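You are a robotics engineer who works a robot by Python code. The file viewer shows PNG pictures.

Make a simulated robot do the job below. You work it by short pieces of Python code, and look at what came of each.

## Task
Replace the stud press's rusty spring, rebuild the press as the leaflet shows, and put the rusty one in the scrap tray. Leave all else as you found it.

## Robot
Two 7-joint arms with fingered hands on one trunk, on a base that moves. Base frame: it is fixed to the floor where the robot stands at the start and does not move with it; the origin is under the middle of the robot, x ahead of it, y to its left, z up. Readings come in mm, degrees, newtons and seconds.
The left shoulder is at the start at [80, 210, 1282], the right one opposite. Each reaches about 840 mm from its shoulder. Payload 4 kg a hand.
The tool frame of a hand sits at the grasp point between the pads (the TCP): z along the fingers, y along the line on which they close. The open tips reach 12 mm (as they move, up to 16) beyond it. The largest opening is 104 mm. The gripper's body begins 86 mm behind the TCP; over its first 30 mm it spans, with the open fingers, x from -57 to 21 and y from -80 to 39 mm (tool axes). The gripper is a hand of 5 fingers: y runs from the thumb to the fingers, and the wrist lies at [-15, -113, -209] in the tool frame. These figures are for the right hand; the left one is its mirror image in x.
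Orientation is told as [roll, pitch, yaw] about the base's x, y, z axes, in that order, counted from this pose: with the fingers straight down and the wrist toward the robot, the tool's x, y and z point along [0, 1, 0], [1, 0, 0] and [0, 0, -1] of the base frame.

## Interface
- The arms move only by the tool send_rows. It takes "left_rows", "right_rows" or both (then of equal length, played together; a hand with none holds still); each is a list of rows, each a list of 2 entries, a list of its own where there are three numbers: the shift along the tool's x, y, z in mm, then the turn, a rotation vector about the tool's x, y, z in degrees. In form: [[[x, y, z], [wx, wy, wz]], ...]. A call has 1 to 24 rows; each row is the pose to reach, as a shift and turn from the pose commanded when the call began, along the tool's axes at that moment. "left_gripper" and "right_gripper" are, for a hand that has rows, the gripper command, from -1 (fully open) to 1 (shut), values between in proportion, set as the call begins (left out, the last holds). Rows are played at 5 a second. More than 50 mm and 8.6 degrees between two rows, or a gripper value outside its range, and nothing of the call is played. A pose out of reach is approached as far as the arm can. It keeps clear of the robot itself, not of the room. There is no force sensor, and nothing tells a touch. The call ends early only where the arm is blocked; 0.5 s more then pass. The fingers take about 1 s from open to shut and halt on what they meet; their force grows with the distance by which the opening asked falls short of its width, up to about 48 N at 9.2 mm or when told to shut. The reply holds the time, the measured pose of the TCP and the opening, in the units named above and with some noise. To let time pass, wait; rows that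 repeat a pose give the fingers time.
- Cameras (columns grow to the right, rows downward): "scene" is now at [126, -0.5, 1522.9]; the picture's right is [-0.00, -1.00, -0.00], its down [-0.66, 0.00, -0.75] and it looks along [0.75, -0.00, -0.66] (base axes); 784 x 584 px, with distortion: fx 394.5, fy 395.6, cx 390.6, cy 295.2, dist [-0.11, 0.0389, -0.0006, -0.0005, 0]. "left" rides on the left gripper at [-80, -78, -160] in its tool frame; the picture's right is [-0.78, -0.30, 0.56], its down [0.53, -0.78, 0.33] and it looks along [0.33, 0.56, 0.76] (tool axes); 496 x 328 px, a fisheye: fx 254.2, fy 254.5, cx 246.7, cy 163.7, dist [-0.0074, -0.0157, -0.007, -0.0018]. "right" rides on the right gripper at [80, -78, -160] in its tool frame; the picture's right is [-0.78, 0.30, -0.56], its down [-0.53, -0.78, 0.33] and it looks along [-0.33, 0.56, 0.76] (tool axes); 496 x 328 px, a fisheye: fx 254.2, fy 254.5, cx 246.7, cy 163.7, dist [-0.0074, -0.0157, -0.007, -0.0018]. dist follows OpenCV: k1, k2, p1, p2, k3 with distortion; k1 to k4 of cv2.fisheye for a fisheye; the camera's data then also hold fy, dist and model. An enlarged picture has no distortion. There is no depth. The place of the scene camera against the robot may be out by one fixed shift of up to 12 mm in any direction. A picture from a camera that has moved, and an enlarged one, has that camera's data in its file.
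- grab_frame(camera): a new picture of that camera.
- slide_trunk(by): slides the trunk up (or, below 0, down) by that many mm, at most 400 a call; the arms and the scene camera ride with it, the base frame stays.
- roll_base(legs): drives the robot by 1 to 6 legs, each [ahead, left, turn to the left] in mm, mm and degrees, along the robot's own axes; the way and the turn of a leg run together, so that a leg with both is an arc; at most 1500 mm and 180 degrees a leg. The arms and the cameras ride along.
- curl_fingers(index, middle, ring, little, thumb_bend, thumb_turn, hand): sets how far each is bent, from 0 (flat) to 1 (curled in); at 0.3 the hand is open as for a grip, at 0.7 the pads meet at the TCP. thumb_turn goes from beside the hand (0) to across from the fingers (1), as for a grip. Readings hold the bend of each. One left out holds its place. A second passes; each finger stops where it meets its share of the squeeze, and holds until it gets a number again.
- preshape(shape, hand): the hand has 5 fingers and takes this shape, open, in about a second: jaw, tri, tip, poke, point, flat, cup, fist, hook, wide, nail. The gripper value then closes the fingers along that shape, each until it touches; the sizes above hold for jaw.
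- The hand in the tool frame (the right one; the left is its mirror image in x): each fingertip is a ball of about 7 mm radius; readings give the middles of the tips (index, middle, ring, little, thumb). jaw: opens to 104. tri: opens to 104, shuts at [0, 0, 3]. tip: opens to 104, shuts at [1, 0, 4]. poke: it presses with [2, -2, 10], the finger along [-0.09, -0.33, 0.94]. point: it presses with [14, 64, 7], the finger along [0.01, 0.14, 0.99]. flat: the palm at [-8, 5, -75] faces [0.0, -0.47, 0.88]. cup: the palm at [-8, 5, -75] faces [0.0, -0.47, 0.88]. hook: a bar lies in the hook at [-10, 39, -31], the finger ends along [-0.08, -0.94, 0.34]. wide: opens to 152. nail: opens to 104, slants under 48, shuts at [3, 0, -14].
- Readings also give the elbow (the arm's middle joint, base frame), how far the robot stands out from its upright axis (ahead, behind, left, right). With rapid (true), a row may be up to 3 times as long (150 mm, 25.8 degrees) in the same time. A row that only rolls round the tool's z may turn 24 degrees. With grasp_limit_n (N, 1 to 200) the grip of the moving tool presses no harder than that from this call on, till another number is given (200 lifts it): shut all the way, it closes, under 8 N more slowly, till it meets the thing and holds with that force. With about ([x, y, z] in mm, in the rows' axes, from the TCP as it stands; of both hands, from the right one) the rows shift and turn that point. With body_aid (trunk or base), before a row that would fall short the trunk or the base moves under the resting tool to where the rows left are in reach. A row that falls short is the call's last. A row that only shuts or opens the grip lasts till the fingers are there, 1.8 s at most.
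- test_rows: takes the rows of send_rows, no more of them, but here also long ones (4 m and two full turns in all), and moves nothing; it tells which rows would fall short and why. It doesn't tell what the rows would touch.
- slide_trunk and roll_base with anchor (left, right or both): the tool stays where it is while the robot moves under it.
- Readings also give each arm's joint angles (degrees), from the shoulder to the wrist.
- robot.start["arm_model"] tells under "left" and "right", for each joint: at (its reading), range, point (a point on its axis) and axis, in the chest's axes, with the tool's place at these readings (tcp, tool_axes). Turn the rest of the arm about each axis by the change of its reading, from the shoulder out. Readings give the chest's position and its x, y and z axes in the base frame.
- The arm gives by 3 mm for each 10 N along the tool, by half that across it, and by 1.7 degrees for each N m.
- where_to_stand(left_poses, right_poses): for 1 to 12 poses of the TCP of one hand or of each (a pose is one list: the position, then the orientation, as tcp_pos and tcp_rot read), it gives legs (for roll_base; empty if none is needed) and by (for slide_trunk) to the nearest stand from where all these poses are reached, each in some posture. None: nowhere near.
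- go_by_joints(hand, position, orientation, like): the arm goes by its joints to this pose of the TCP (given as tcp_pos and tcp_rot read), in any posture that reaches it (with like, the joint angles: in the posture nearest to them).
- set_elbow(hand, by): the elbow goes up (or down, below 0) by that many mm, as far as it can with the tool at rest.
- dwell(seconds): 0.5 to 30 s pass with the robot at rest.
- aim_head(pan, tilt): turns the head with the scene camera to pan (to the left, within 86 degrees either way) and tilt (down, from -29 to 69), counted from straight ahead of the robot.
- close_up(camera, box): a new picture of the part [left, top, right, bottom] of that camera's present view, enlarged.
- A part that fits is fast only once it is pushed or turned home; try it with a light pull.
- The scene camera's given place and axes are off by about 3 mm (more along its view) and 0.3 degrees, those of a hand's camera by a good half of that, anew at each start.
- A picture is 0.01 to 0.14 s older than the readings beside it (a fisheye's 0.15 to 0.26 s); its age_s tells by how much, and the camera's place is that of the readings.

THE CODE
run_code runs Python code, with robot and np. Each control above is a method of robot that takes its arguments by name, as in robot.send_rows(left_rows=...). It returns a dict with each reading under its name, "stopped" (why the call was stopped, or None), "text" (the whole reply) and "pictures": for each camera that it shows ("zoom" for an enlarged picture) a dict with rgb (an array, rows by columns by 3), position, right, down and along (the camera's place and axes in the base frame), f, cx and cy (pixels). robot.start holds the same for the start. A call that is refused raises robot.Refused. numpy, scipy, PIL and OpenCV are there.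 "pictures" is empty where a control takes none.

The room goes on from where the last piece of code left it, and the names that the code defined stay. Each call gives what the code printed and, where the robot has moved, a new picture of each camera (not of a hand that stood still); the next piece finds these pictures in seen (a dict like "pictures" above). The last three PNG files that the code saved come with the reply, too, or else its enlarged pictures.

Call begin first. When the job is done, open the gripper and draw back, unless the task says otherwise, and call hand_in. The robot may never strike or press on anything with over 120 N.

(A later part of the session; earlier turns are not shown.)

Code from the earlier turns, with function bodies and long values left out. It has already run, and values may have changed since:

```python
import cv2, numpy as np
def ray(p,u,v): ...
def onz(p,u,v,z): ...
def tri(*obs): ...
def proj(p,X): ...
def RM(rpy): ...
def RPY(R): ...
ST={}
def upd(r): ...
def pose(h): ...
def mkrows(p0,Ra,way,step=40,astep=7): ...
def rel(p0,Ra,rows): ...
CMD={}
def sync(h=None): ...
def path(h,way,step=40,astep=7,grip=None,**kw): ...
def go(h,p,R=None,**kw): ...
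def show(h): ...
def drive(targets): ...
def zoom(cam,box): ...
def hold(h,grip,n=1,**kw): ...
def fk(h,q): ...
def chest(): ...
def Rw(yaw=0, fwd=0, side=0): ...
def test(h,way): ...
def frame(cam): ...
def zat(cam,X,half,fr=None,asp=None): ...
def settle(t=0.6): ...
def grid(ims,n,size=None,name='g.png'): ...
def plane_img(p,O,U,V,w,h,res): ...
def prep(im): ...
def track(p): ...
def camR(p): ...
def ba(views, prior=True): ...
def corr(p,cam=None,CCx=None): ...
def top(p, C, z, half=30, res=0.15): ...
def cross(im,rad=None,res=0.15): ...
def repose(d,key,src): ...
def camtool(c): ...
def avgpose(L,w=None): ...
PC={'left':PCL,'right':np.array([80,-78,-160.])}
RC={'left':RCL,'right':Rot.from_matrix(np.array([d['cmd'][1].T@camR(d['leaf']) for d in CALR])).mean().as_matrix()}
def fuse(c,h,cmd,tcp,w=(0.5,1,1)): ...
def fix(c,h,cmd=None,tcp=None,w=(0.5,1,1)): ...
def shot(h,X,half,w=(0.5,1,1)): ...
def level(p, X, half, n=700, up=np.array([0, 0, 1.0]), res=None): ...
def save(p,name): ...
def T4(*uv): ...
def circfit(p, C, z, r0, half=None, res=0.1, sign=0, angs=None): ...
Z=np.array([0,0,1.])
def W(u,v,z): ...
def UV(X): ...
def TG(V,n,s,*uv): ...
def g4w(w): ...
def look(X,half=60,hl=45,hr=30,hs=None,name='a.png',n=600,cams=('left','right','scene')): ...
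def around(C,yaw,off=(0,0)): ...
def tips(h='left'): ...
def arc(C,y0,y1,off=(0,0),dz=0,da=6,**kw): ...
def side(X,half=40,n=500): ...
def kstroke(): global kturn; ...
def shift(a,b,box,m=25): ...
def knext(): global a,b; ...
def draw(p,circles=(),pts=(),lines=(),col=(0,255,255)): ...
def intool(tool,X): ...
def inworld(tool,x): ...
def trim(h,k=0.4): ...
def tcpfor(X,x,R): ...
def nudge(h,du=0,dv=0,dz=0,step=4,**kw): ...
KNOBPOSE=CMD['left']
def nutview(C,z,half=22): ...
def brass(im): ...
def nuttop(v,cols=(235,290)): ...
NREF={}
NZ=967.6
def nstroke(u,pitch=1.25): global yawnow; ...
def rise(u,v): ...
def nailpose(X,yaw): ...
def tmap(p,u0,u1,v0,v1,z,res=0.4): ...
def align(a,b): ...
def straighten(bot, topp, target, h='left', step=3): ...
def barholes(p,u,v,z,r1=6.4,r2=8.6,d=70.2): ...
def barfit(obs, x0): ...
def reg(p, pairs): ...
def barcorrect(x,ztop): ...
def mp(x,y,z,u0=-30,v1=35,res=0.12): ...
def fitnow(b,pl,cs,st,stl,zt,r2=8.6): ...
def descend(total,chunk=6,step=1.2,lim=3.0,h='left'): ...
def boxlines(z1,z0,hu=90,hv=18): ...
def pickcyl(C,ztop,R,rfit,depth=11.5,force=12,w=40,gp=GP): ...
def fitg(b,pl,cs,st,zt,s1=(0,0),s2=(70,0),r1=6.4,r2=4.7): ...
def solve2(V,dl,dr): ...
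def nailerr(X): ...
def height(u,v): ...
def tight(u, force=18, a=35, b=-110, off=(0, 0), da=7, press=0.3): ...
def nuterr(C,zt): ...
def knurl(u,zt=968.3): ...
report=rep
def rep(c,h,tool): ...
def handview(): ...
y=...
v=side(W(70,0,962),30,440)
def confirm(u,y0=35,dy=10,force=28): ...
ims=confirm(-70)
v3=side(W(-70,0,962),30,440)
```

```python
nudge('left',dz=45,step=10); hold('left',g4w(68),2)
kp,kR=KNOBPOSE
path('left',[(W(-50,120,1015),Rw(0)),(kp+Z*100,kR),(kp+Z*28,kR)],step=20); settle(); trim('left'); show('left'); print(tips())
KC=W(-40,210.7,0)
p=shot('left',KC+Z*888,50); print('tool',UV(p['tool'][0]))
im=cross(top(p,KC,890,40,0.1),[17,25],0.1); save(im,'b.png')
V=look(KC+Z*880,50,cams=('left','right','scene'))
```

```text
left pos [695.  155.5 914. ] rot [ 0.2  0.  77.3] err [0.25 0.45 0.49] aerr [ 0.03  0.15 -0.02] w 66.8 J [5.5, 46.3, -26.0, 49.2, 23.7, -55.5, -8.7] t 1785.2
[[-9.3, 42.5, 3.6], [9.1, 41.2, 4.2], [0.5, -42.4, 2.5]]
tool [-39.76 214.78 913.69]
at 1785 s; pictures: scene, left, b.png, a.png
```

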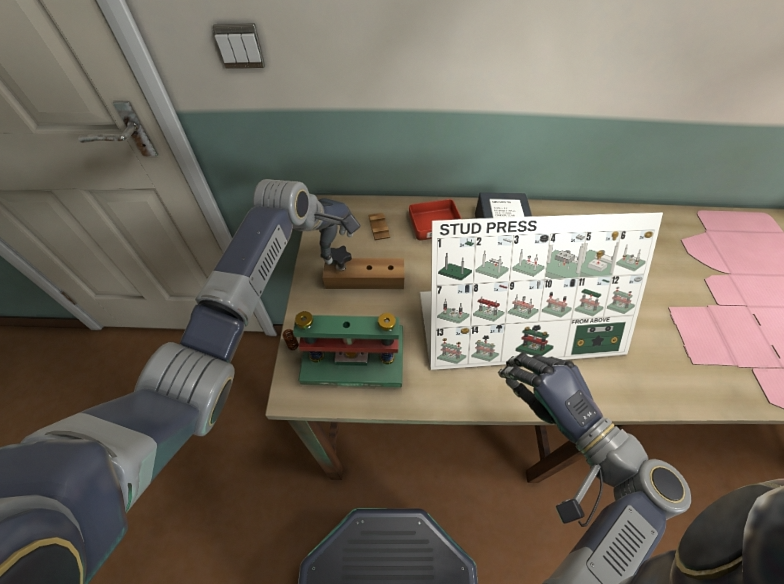

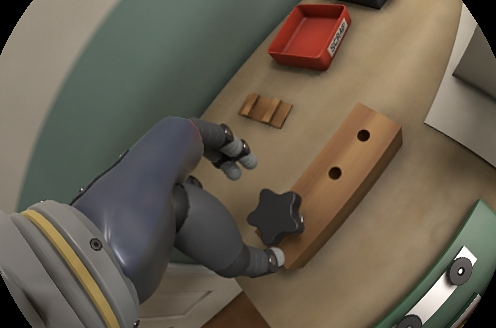

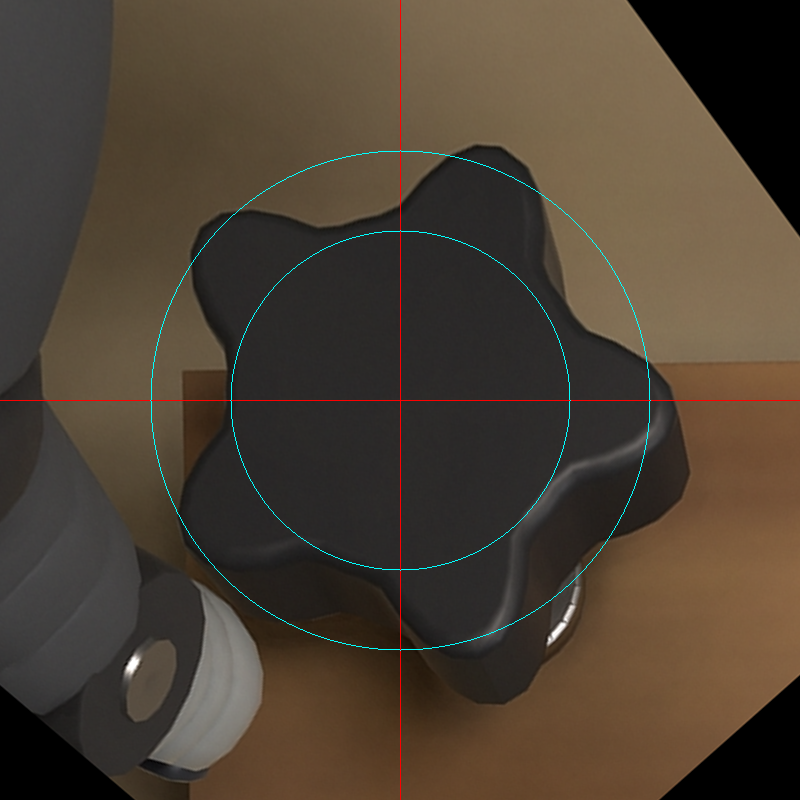

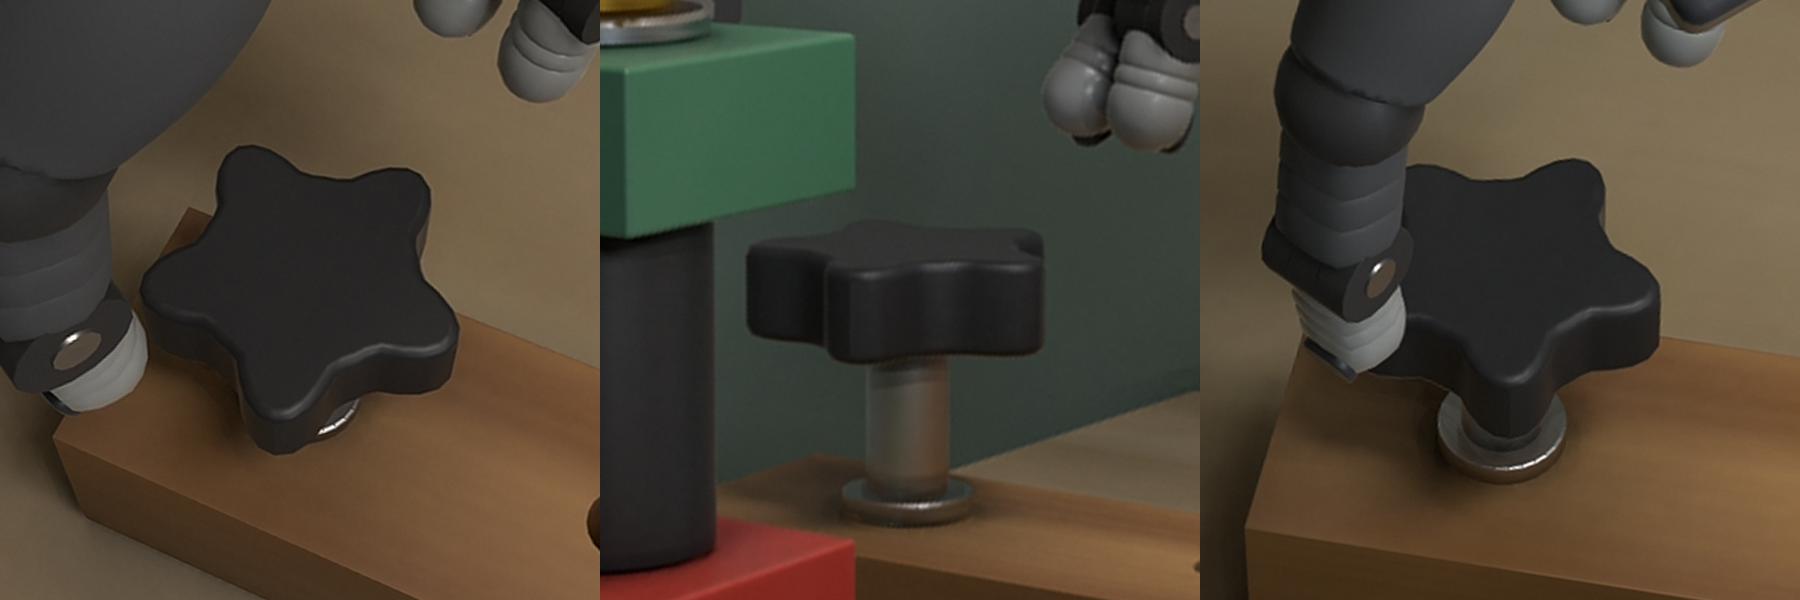

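```python
nudge('left',du=0.8,dv=-1.1); nudge('left',dz=-29,step=5); settle(); show('left')
hold('left',1,9,grasp_limit_n=5); hold('left',1,3,grasp_limit_n=15); settle(); print(tips(),ST['left_grip_width'])
V0=look(KC+Z*872,50,cams=('left','right','scene'),n=500)
nudge('left',dz=30,step=3); settle(); print(tips(),ST['left_grip_width']); show('left')
V=look(KC+Z*885,50,cams=('left','right','scene'),n=500)
grid(V0+V,3,None,'a.png')
```

```text
left pos [695.5 153.3 884.7] rot [ 0.2  0.  77.3] err [-0.18 -0.76  0.19] aerr [ 0.03  0.15 -0.02] w 66.8 J [4.6, 45.3, -25.9, 45.2, 24.0, -50.8, -9.9] t 1787.8
[[-10.5, 25.4, 4.3], [8.8, 25.7, 3.1], [0.6, -29.0, 2.9]] 39.5
[[-9.7, 26.4, 4.2], [9.3, 26.1, 3.6], [0.3, -29.1, 3.3]] 37.7
left pos [695.8 154.3 915.8] rot [ 0.2  0.  77.3] err [0.12 0.24 1.29] aerr [ 0.03  0.15 -0.02] w 37.7 J [5.3, 46.1, -25.7, 49.8, 23.2, -55.9, -8.5] t 1795.0
at 1795 s; pictures: scene, left, a.png
```

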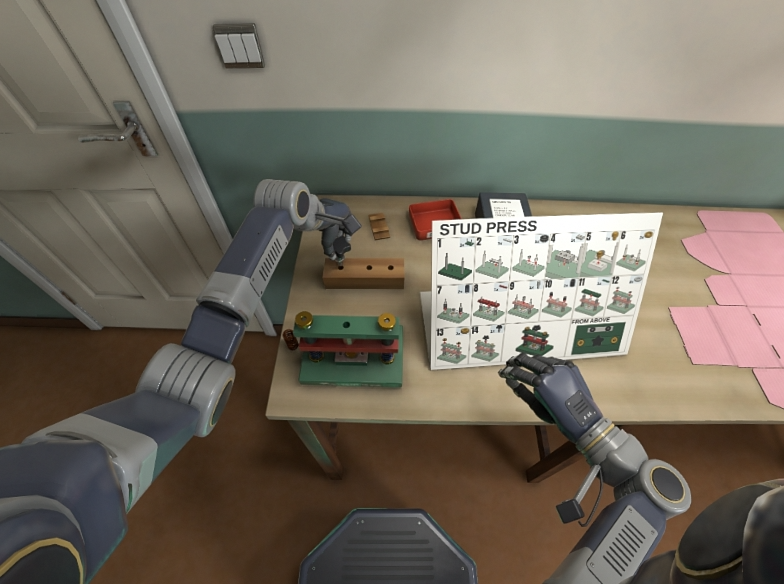

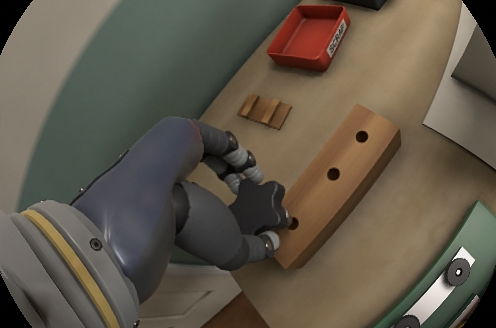

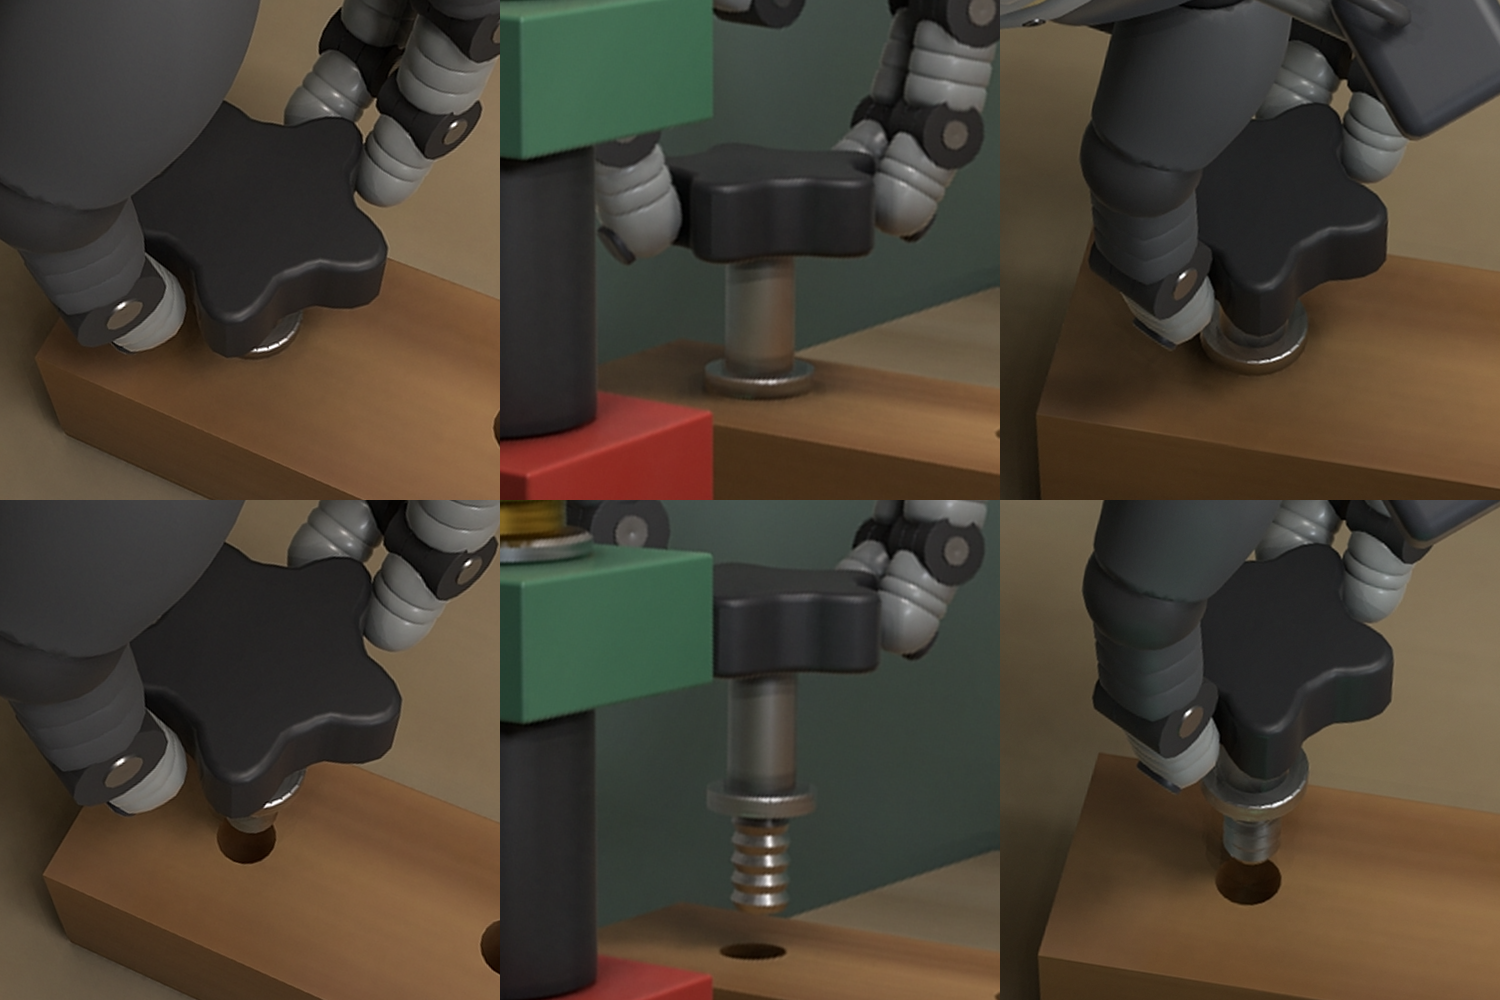

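```python
path('left',[(CMD['left'][0]+Z*135,Rw(-20)),around(W(0,0,1050),-36,(0,2)),around(W(0,0,1019),-36,(0,2))],step=16); settle(); trim('left'); show('left'); print(tips())
V=look(W(0,0,975),45,cams=('left','right','scene'),n=640)
```

```text
left pos [ 761.7  -50.3 1019.6] rot [-0.2  0.  61.5] err [-0.16  0.12  0.54] aerr [-0.06 -0.12  0.14] w 37.1 J [14.2, 23.0, -30.9, 109.1, 22.7, -91.8, -10.2] t 1801.4
[[-9.9, 25.9, 3.3], [9.3, 26.1, 3.6], [0.3, -29.1, 3.3]]
at 1801 s; pictures: scene, left, a.png
```

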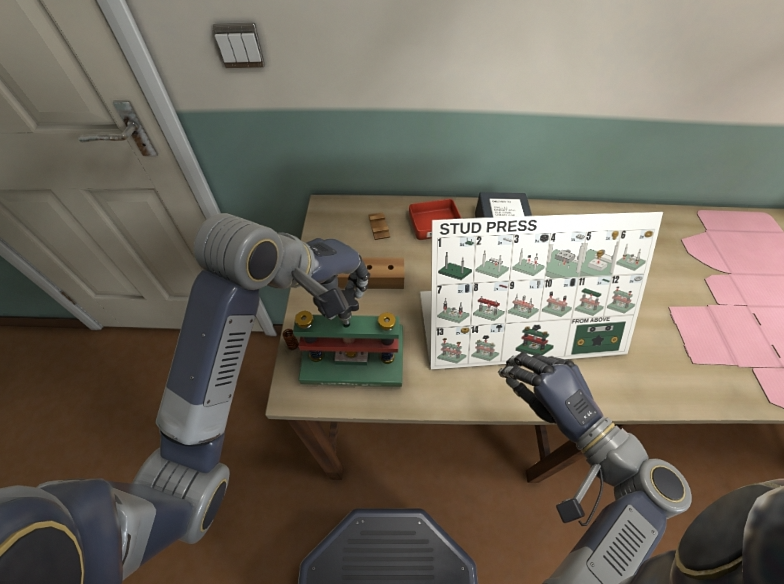

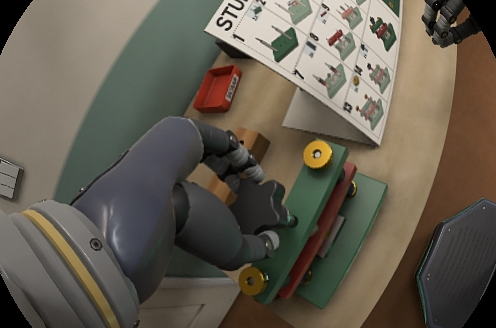

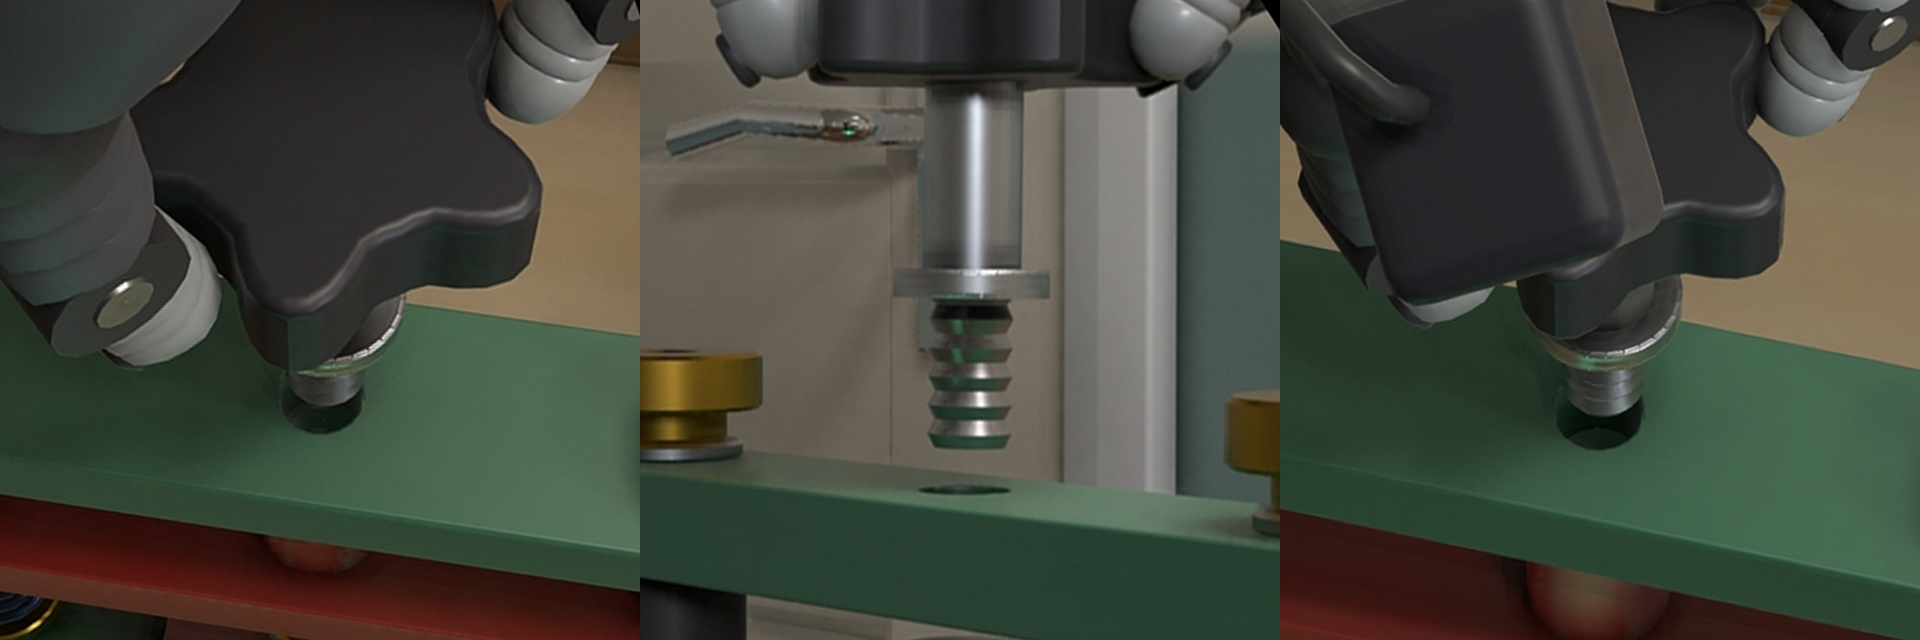

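```python
d=solve2(V,-0.7,-0.55)
go('left',CMD['left'][0]+d-Z*4.5,step=1.5); settle()
V=look(W(0,0,960),25,cams=('left','right','scene'),n=600); show('left')
```

```text
move u,v -0.69 -0.12
left pos [ 761.6  -51.3 1014.7] rot [-0.2  0.  61.5] err [ 0.41 -0.68  0.14] aerr [-0.06 -0.12  0.14] w 38.0 J [14.3, 22.3, -31.0, 109.0, 22.4, -91.2, -10.6] t 1803.0
at 1803 s; pictures: scene, left, a.png
```

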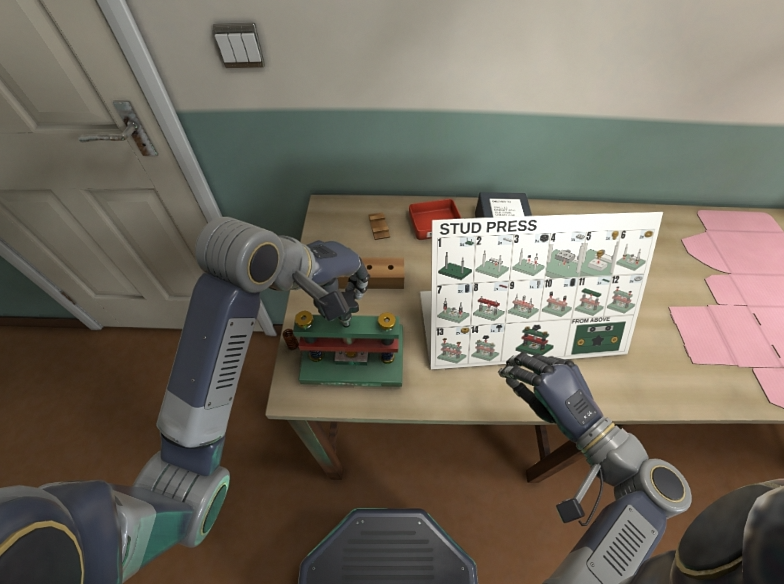

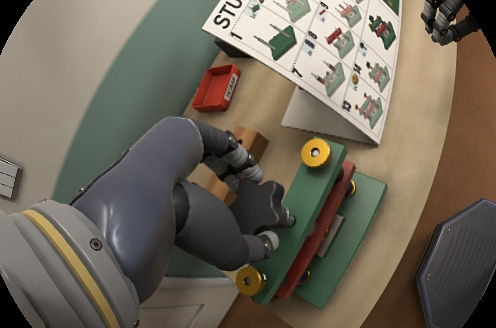

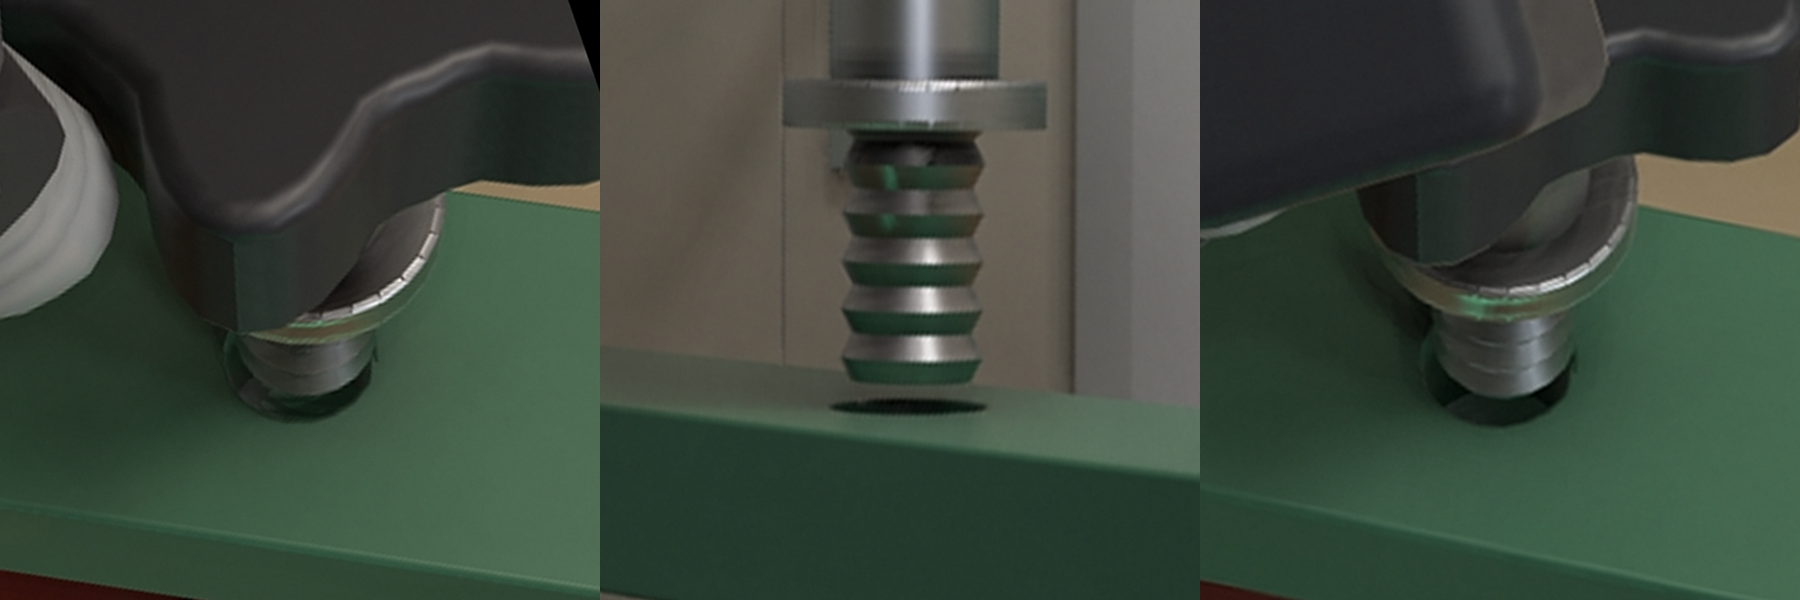

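```python
d=solve2(V,-0.4,-0.15)
go('left',CMD['left'][0]+d-Z*3.2,step=0.8); settle()
V0=look(W(0,0,960),25,cams=('left','right','scene'),n=500); show('left')
nudge('left',dz=-2,step=0.7); settle()
V=look(W(0,0,960),25,cams=('left','right','scene'),n=500); show('left')
grid(V0+V,3,None,'a.png')
```

```text
move u,v -0.44 0.19
left pos [ 762.   -51.6 1012.2] rot [-0.1 -0.1 61.4] err [ 1.27 -1.12  0.84] aerr [ 0.08 -0.08  0.04] w 38.0 J [14.4, 21.7, -31.0, 108.8, 22.2, -90.5, -11.0] t 1804.7
left pos [ 762.2  -51.3 1011.8] rot [-0.1 -0.1 61.3] err [ 1.47 -0.82  2.44] aerr [ 0.08 -0.08 -0.06] w 38.1 J [14.4, 21.7, -31.0, 108.6, 22.2, -90.3, -11.0] t 1806.2
at 1806 s; pictures: scene, left, a.png
```

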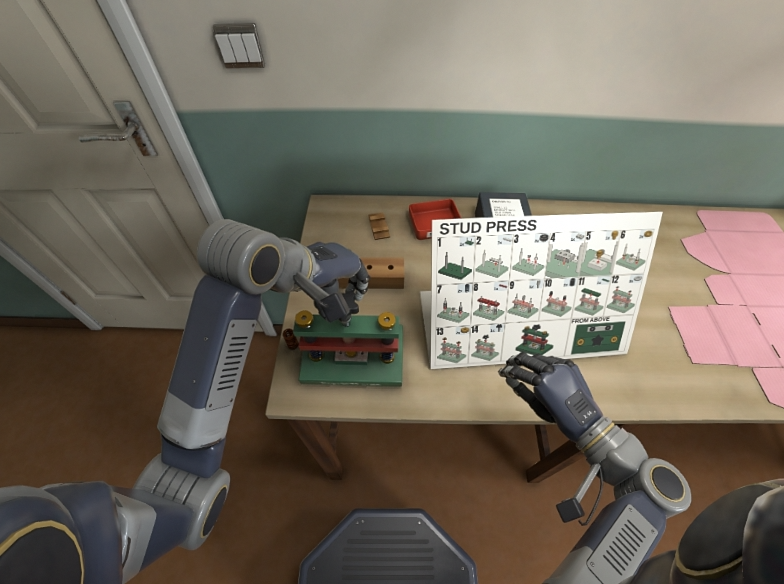

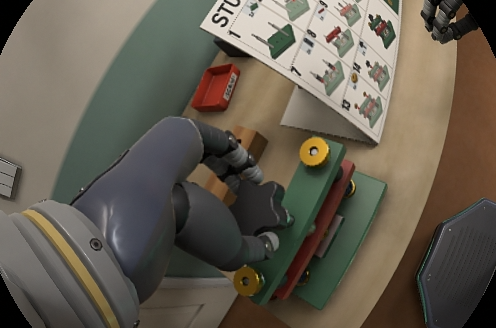

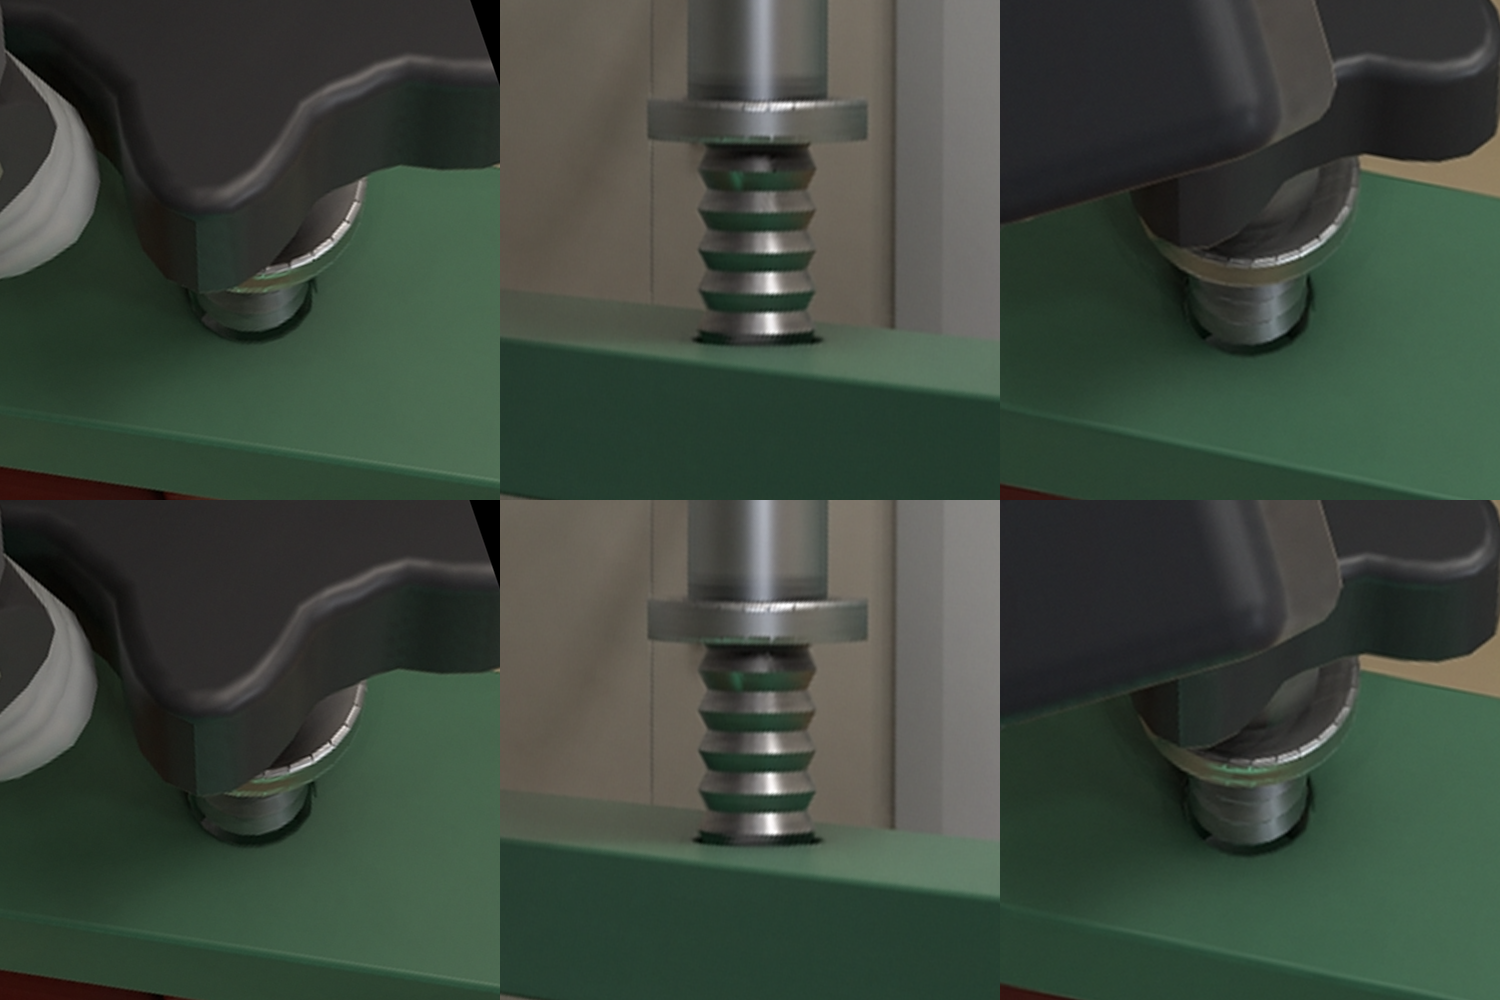

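```python
nudge('left',dz=0.8,step=1)
KCEN=CMD['left'][0]-CMD['left'][1][:,1]*2; print(UV(KCEN))
C=W(-0.4,0,KCEN[2]); off=(CMD['left'][1].T@(CMD['left'][0]-C))[:2]; print('off',off)
k0=side(W(0,0,965),30,500)
arc(C,-36,-108,off,dz=-0.8,da=4); settle(); report(-108); k1=side(W(0,0,965),30,500)
nudge('left',dz=3.5,step=1); settle(); report(-108); k2=side(W(0,0,965),30,500)
grid([k0,k1,k2],3,None,'a.png')
```

```text
[  -1.31    0.23 1010.16]
off [0.87 1.65]
-108 w 37.2 err [ 0.3 -0.4  2.8] aerr [ 0.08 -0.12  0.3 ] [[-9.2, 26.3, 4.4], [9.1, 26.2, 3.2], [0.0, -29.0, 2.5]]
-108 w 37.2 err [ 0.3 -0.4 -0.2] aerr [-0.02 -0.1   0.3 ] [[-9.2, 26.3, 4.4], [9.1, 26.2, 3.2], [0.0, -29.0, 2.5]]
at 1812 s; pictures: scene, left, a.png
```

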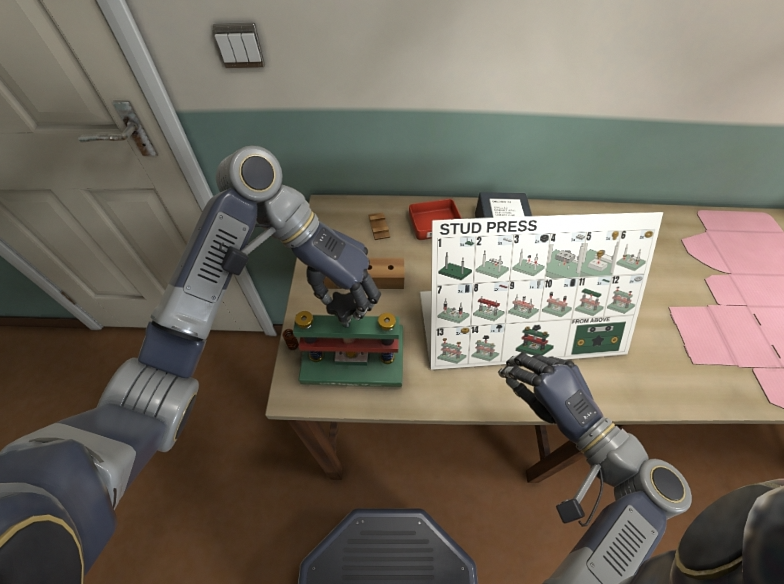

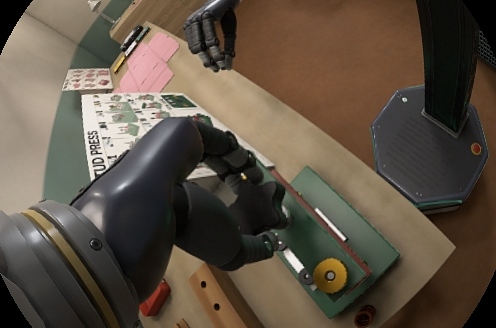

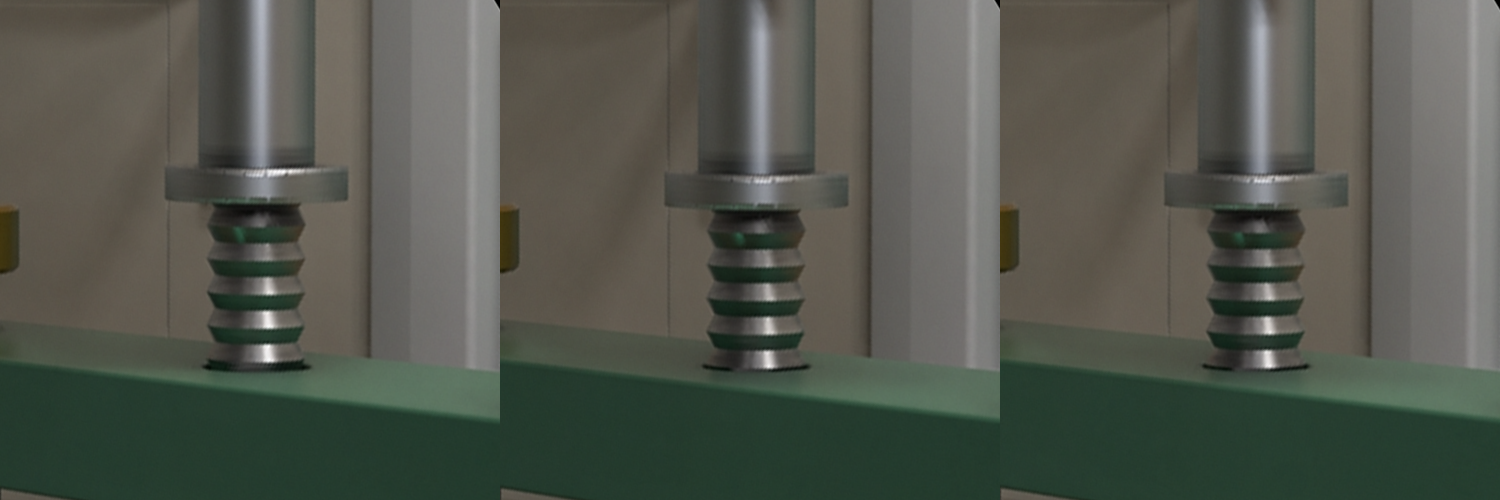

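```python
nudge('left',dz=2,step=1); settle(); report(-108); k3=side(W(0,0,965),30,500)
nudge('left',dz=-2.3,step=1); settle(); report(-108)
grid([k2,k3],2,None,'a.png')
```

```text
-108 w 36.7 err [ 0.6 -2.  -1.8] aerr [-0.02 -0.1   0.3 ] [[-9.2, 26.3, 4.4], [9.1, 26.2, 3.2], [0.0, -29.0, 2.5]]
-108 w 36.3 err [ 0.5 -1.9  0.2] aerr [-0.02 -0.1   0.3 ] [[-9.2, 26.3, 4.4], [9.1, 26.2, 3.2], [0.0, -29.0, 2.5]]
at 1815 s; pictures: scene, a.png
```

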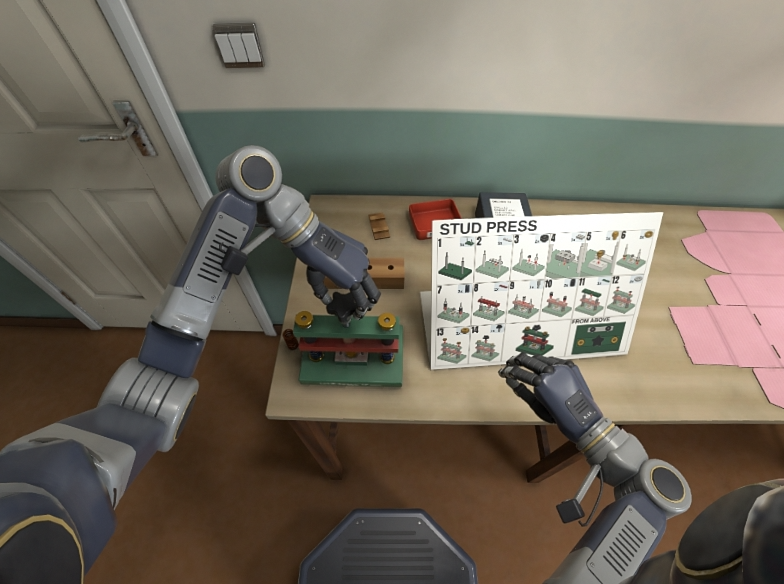

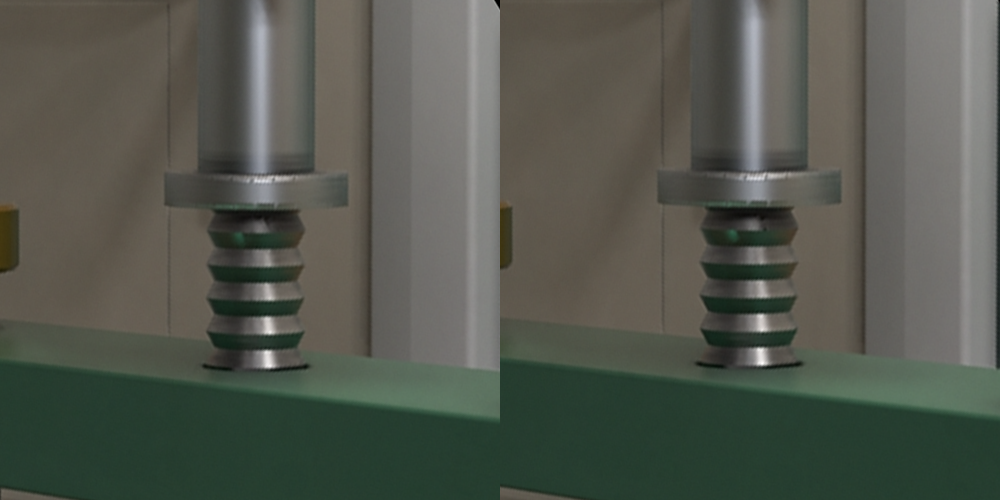

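```python
kgap=19.1
def kin(b=-108):
    global kgap
    z=991.5+kgap
    hold('left',g4w(68),4)
    arc(W(-0.4,0,z),-108,36,(0,2),da=8)
    hold('left',1,5,grasp_limit_n=15)
    dz=(36-b)/90
    arc(W(-0.4,0,z),36,b,(0,2),dz=-dz,da=6.5); kgap-=dz
    settle(0.5); print(round(kgap,1),end=' '); report(b)
    return side(W(0,0,965),30,400)
vs=[kin() for i in range(2)]
grid(vs,4,None,'a.png')
```

```text
17.5 -108 w 38.4 err [ 0.3 -0.7  0.4] aerr [-0.02 -0.1   0.1 ] [[-8.8, 24.8, 4.3], [9.8, 25.0, 4.3], [-0.1, -30.2, 3.0]]
15.9 -108 w 39.2 err [ 1.2 -2.2  0. ] aerr [-0.2   0.04  0.1 ] [[-8.3, 25.0, 4.1], [9.0, 24.8, 4.2], [1.7, -30.2, 3.2]]
at 1842 s; pictures: scene, left, a.png
```

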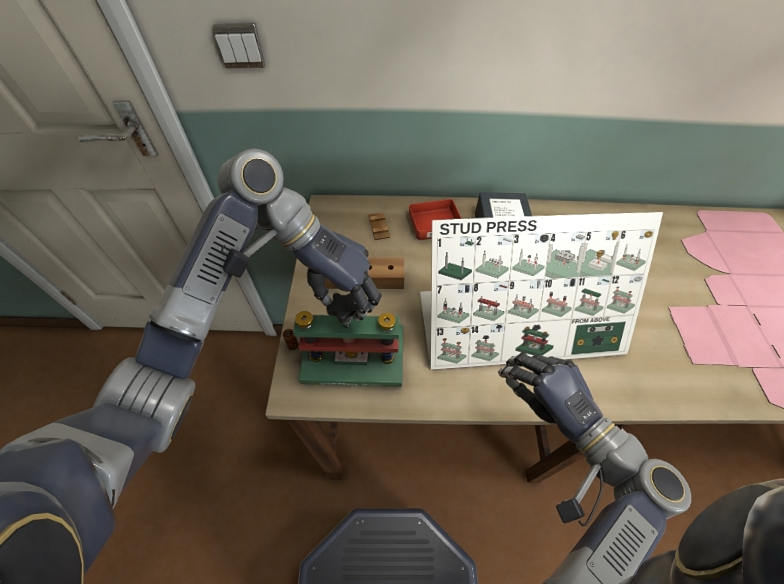

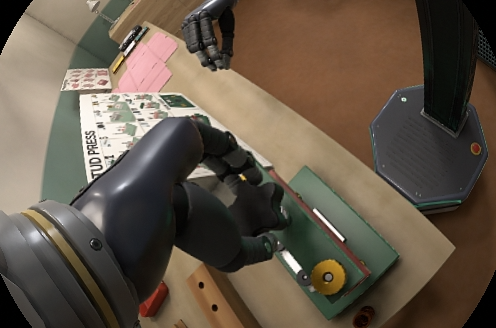

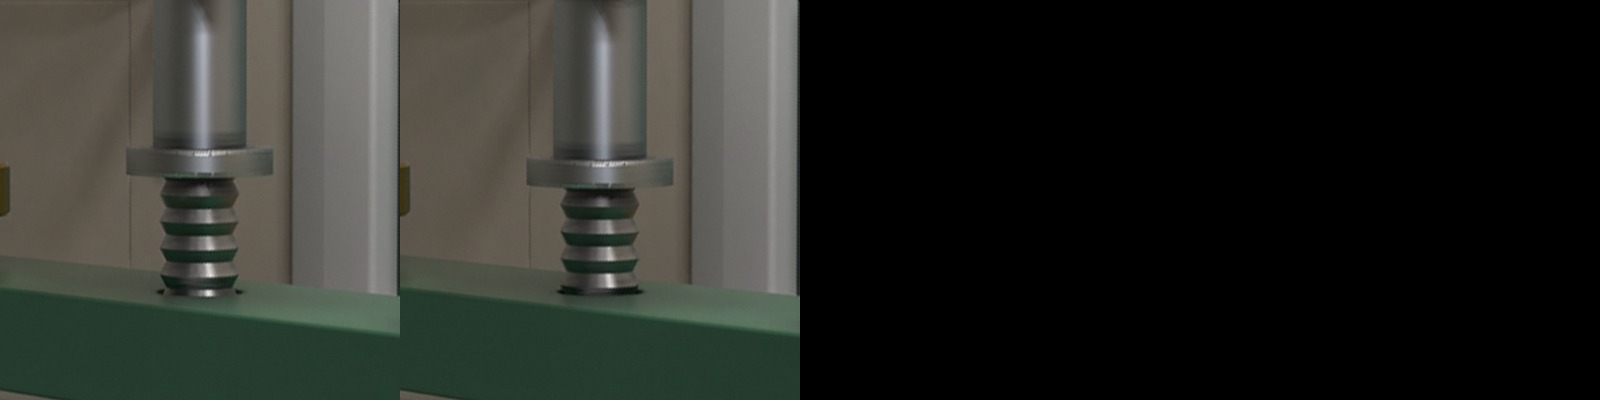

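```python
vs=[]
for i in range(8):
    vs.append(kin())
    e=pose('left')[0]-CMD['left'][0]
    if abs(tips()[2][0])>4 or np.linalg.norm(e)>4 or not 34<ST['left_grip_width']<43: print('check'); break
grid(vs,4,None,'a.png')
```

```text
14.3 -108 w 38.4 err [ 1.5 -2.3 -0.3] aerr [0.02 0.1  0.1 ] [[-8.8, 25.7, 3.8], [7.6, 26.3, 3.4], [-0.9, -29.9, 4.1]]
12.7 -108 w 37.7 err [ 1.7 -1.1  0.4] aerr [-0.1   0.02  0.  ] [[-9.6, 23.6, 3.7], [8.8, 25.9, 3.6], [-0.6, -30.7, 2.4]]
11.1 -108 w 38.0 err [ 1.7 -2.2  0.6] aerr [-0.41 -0.02 -0.1 ] [[-9.5, 24.3, 3.7], [9.3, 24.5, 4.3], [0.7, -29.6, 2.8]]
9.5 -108 w 37.8 err [ 0.6 -0.8  0.5] aerr [ 0.16 -0.23  0.  ] [[-8.7, 26.0, 3.4], [9.4, 25.6, 4.7], [0.3, -30.5, 2.7]]
7.9 -108 w 38.0 err [ 1.5 -0.2  0.5] aerr [-0.12 -0.08 -0.1 ] [[-9.3, 25.5, 4.2], [8.2, 26.0, 3.6], [-0.5, -30.3, 2.8]]
6.3 -108 w 36.0 err [ 1.8 -1.6  0.3] aerr [-0.07 -0.39  0.1 ] [[-9.9, 23.4, 3.8], [8.1, 25.9, 4.3], [-0.2, -29.7, 3.8]]
4.7 -108 w 38.9 err [ 0.2 -0.1  0.1] aerr [-0.1   0.02 -0.3 ] [[-8.7, 25.7, 4.8], [9.0, 26.4, 3.9], [-0.2, -29.9, 3.0]]
3.1 -108 w 37.4 err [ 0.  -0.5  0.4] aerr [-0.04 -0.2  -0.2 ] [[-8.9, 25.5, 3.2], [9.1, 26.2, 4.1], [-1.4, -28.8, 2.9]]
at 1953 s; pictures: scene, left, a.png
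```

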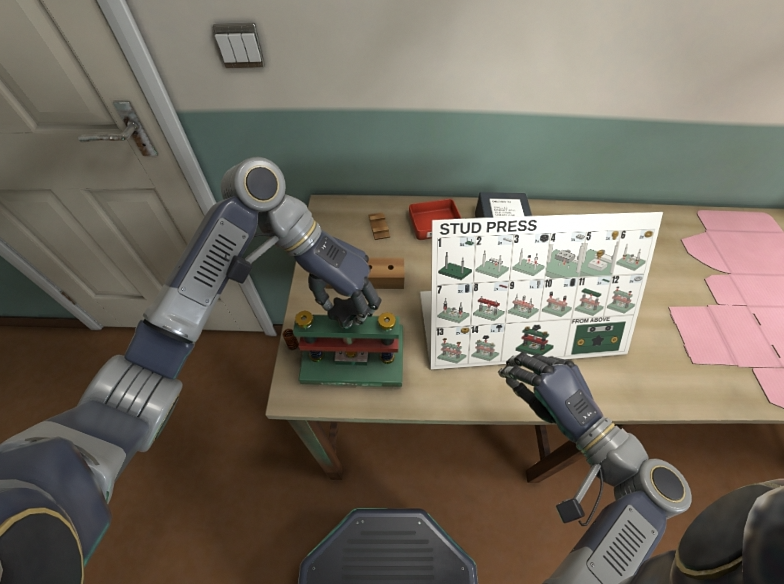

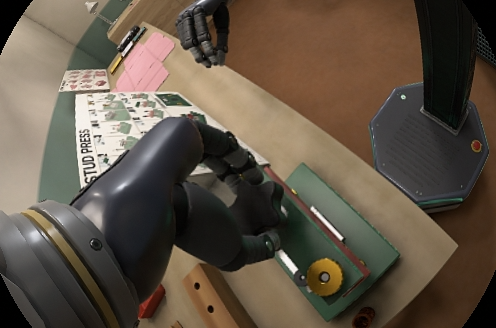

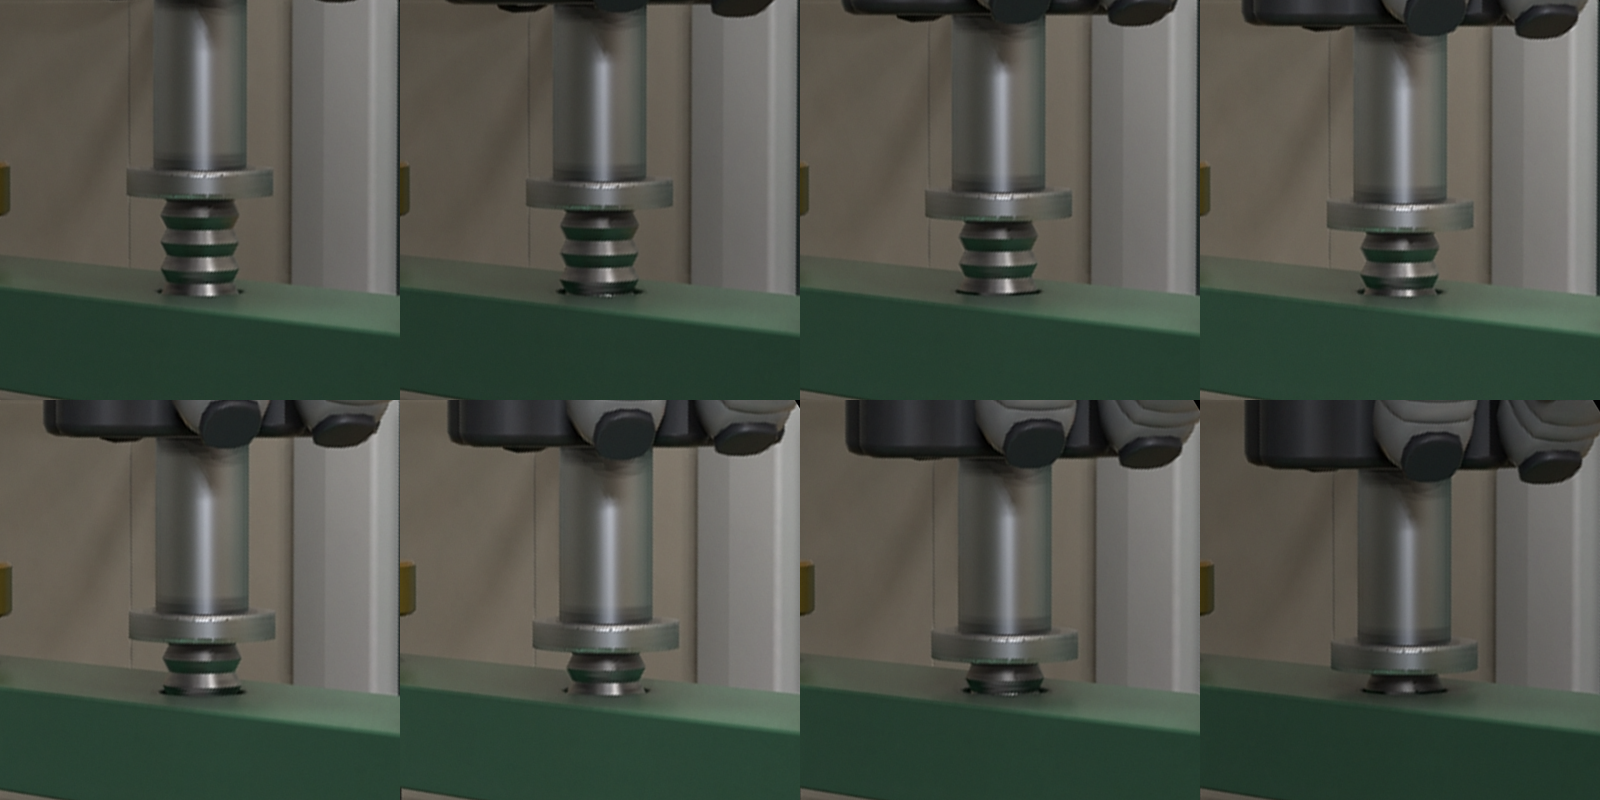

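```python
v=kin(); vs=[v]
vs.append(kin(-36))
def kview(): return robot.close_up(camera='left',box=[210,160,310,260])['pictures']['zoom']['rgb']
y=-36; hv=[kview()]
while y>-108:
    z=991.5+max(kgap,0)
    arc(W(-0.4,0,z),y,y-9,(0,2),dz=-0.1,da=3); y-=9; kgap-=0.1; settle(0.5); e,ae=report(y); hv.append(kview())
    if ae[2]>0.65 or abs(tips()[2][0])>3 or np.linalg.norm(e)>4: break
vs.append(side(W(0,0,965),30,400))
grid(vs,3,None,'a.png'); grid([hv[0]]+hv[-3:],4,None,'b.png')
```

```text
1.5 -108 w 38.0 err [0.1 0.3 0.9] aerr [ 0.12 -0.43  0.1 ] [[-9.8, 23.9, 4.9], [7.6, 24.7, 3.9], [-0.6, -30.1, 2.8]]
0.7 -36 w 38.2 err [ 1.2 -1.3  0.6] aerr [ 0.09 -0.05 -0.1 ] [[-9.6, 24.8, 3.7], [8.6, 25.8, 3.8], [-0.1, -30.0, 3.2]]
-45 w 38.1 err [ 1.4 -1.5  0.6] aerr [-0.04 -0.22 -0.1 ] [[-9.6, 24.8, 3.7], [8.6, 25.8, 3.8], [0.6, -30.6, 2.8]]
-54 w 37.8 err [ 1.5 -0.8  0.6] aerr [-0.07 -0.07 -0.2 ] [[-9.9, 23.2, 3.7], [9.3, 24.6, 4.1], [0.6, -30.6, 2.8]]
-63 w 37.8 err [ 1.2 -0.9 -0.4] aerr [-0.06  0.08 -0.2 ] [[-9.9, 23.2, 3.7], [9.1, 26.2, 4.4], [0.6, -30.6, 2.8]]
-72 w 37.8 err [ 1.3 -1.  -0.4] aerr [-0.13  0.05 -0.2 ] [[-9.9, 23.2, 3.7], [8.0, 24.4, 4.7], [0.6, -30.6, 2.8]]
-81 w 37.8 err [ 1.4 -0.8 -0.6] aerr [-0.03  0.1   0.  ] [[-9.9, 23.2, 3.7], [8.0, 24.4, 4.7], [0.6, -30.6, 2.8]]
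-90 w 37.8 err [ 1.1 -0.3 -0.3] aerr [0.1  0.01 0.  ] [[-9.9, 23.2, 3.7], [8.0, 24.4, 4.7], [-1.4, -30.6, 3.7]]
-99 w 37.5 err [ 1.6 -0.3  0.3] aerr [-0.3  -0.09  0.4 ] [[-8.1, 23.9, 3.9], [8.0, 24.4, 4.7], [-1.4, -30.6, 3.7]]
-108 w 37.8 err [1.6 0.  0.2] aerr [-0.21 -0.06  0.4 ] [[-9.7, 23.7, 3.9], [8.0, 24.4, 4.7], [-1.4, -30.6, 3.7]]
at 1990 s; pictures: scene, left, a.png, b.png
```

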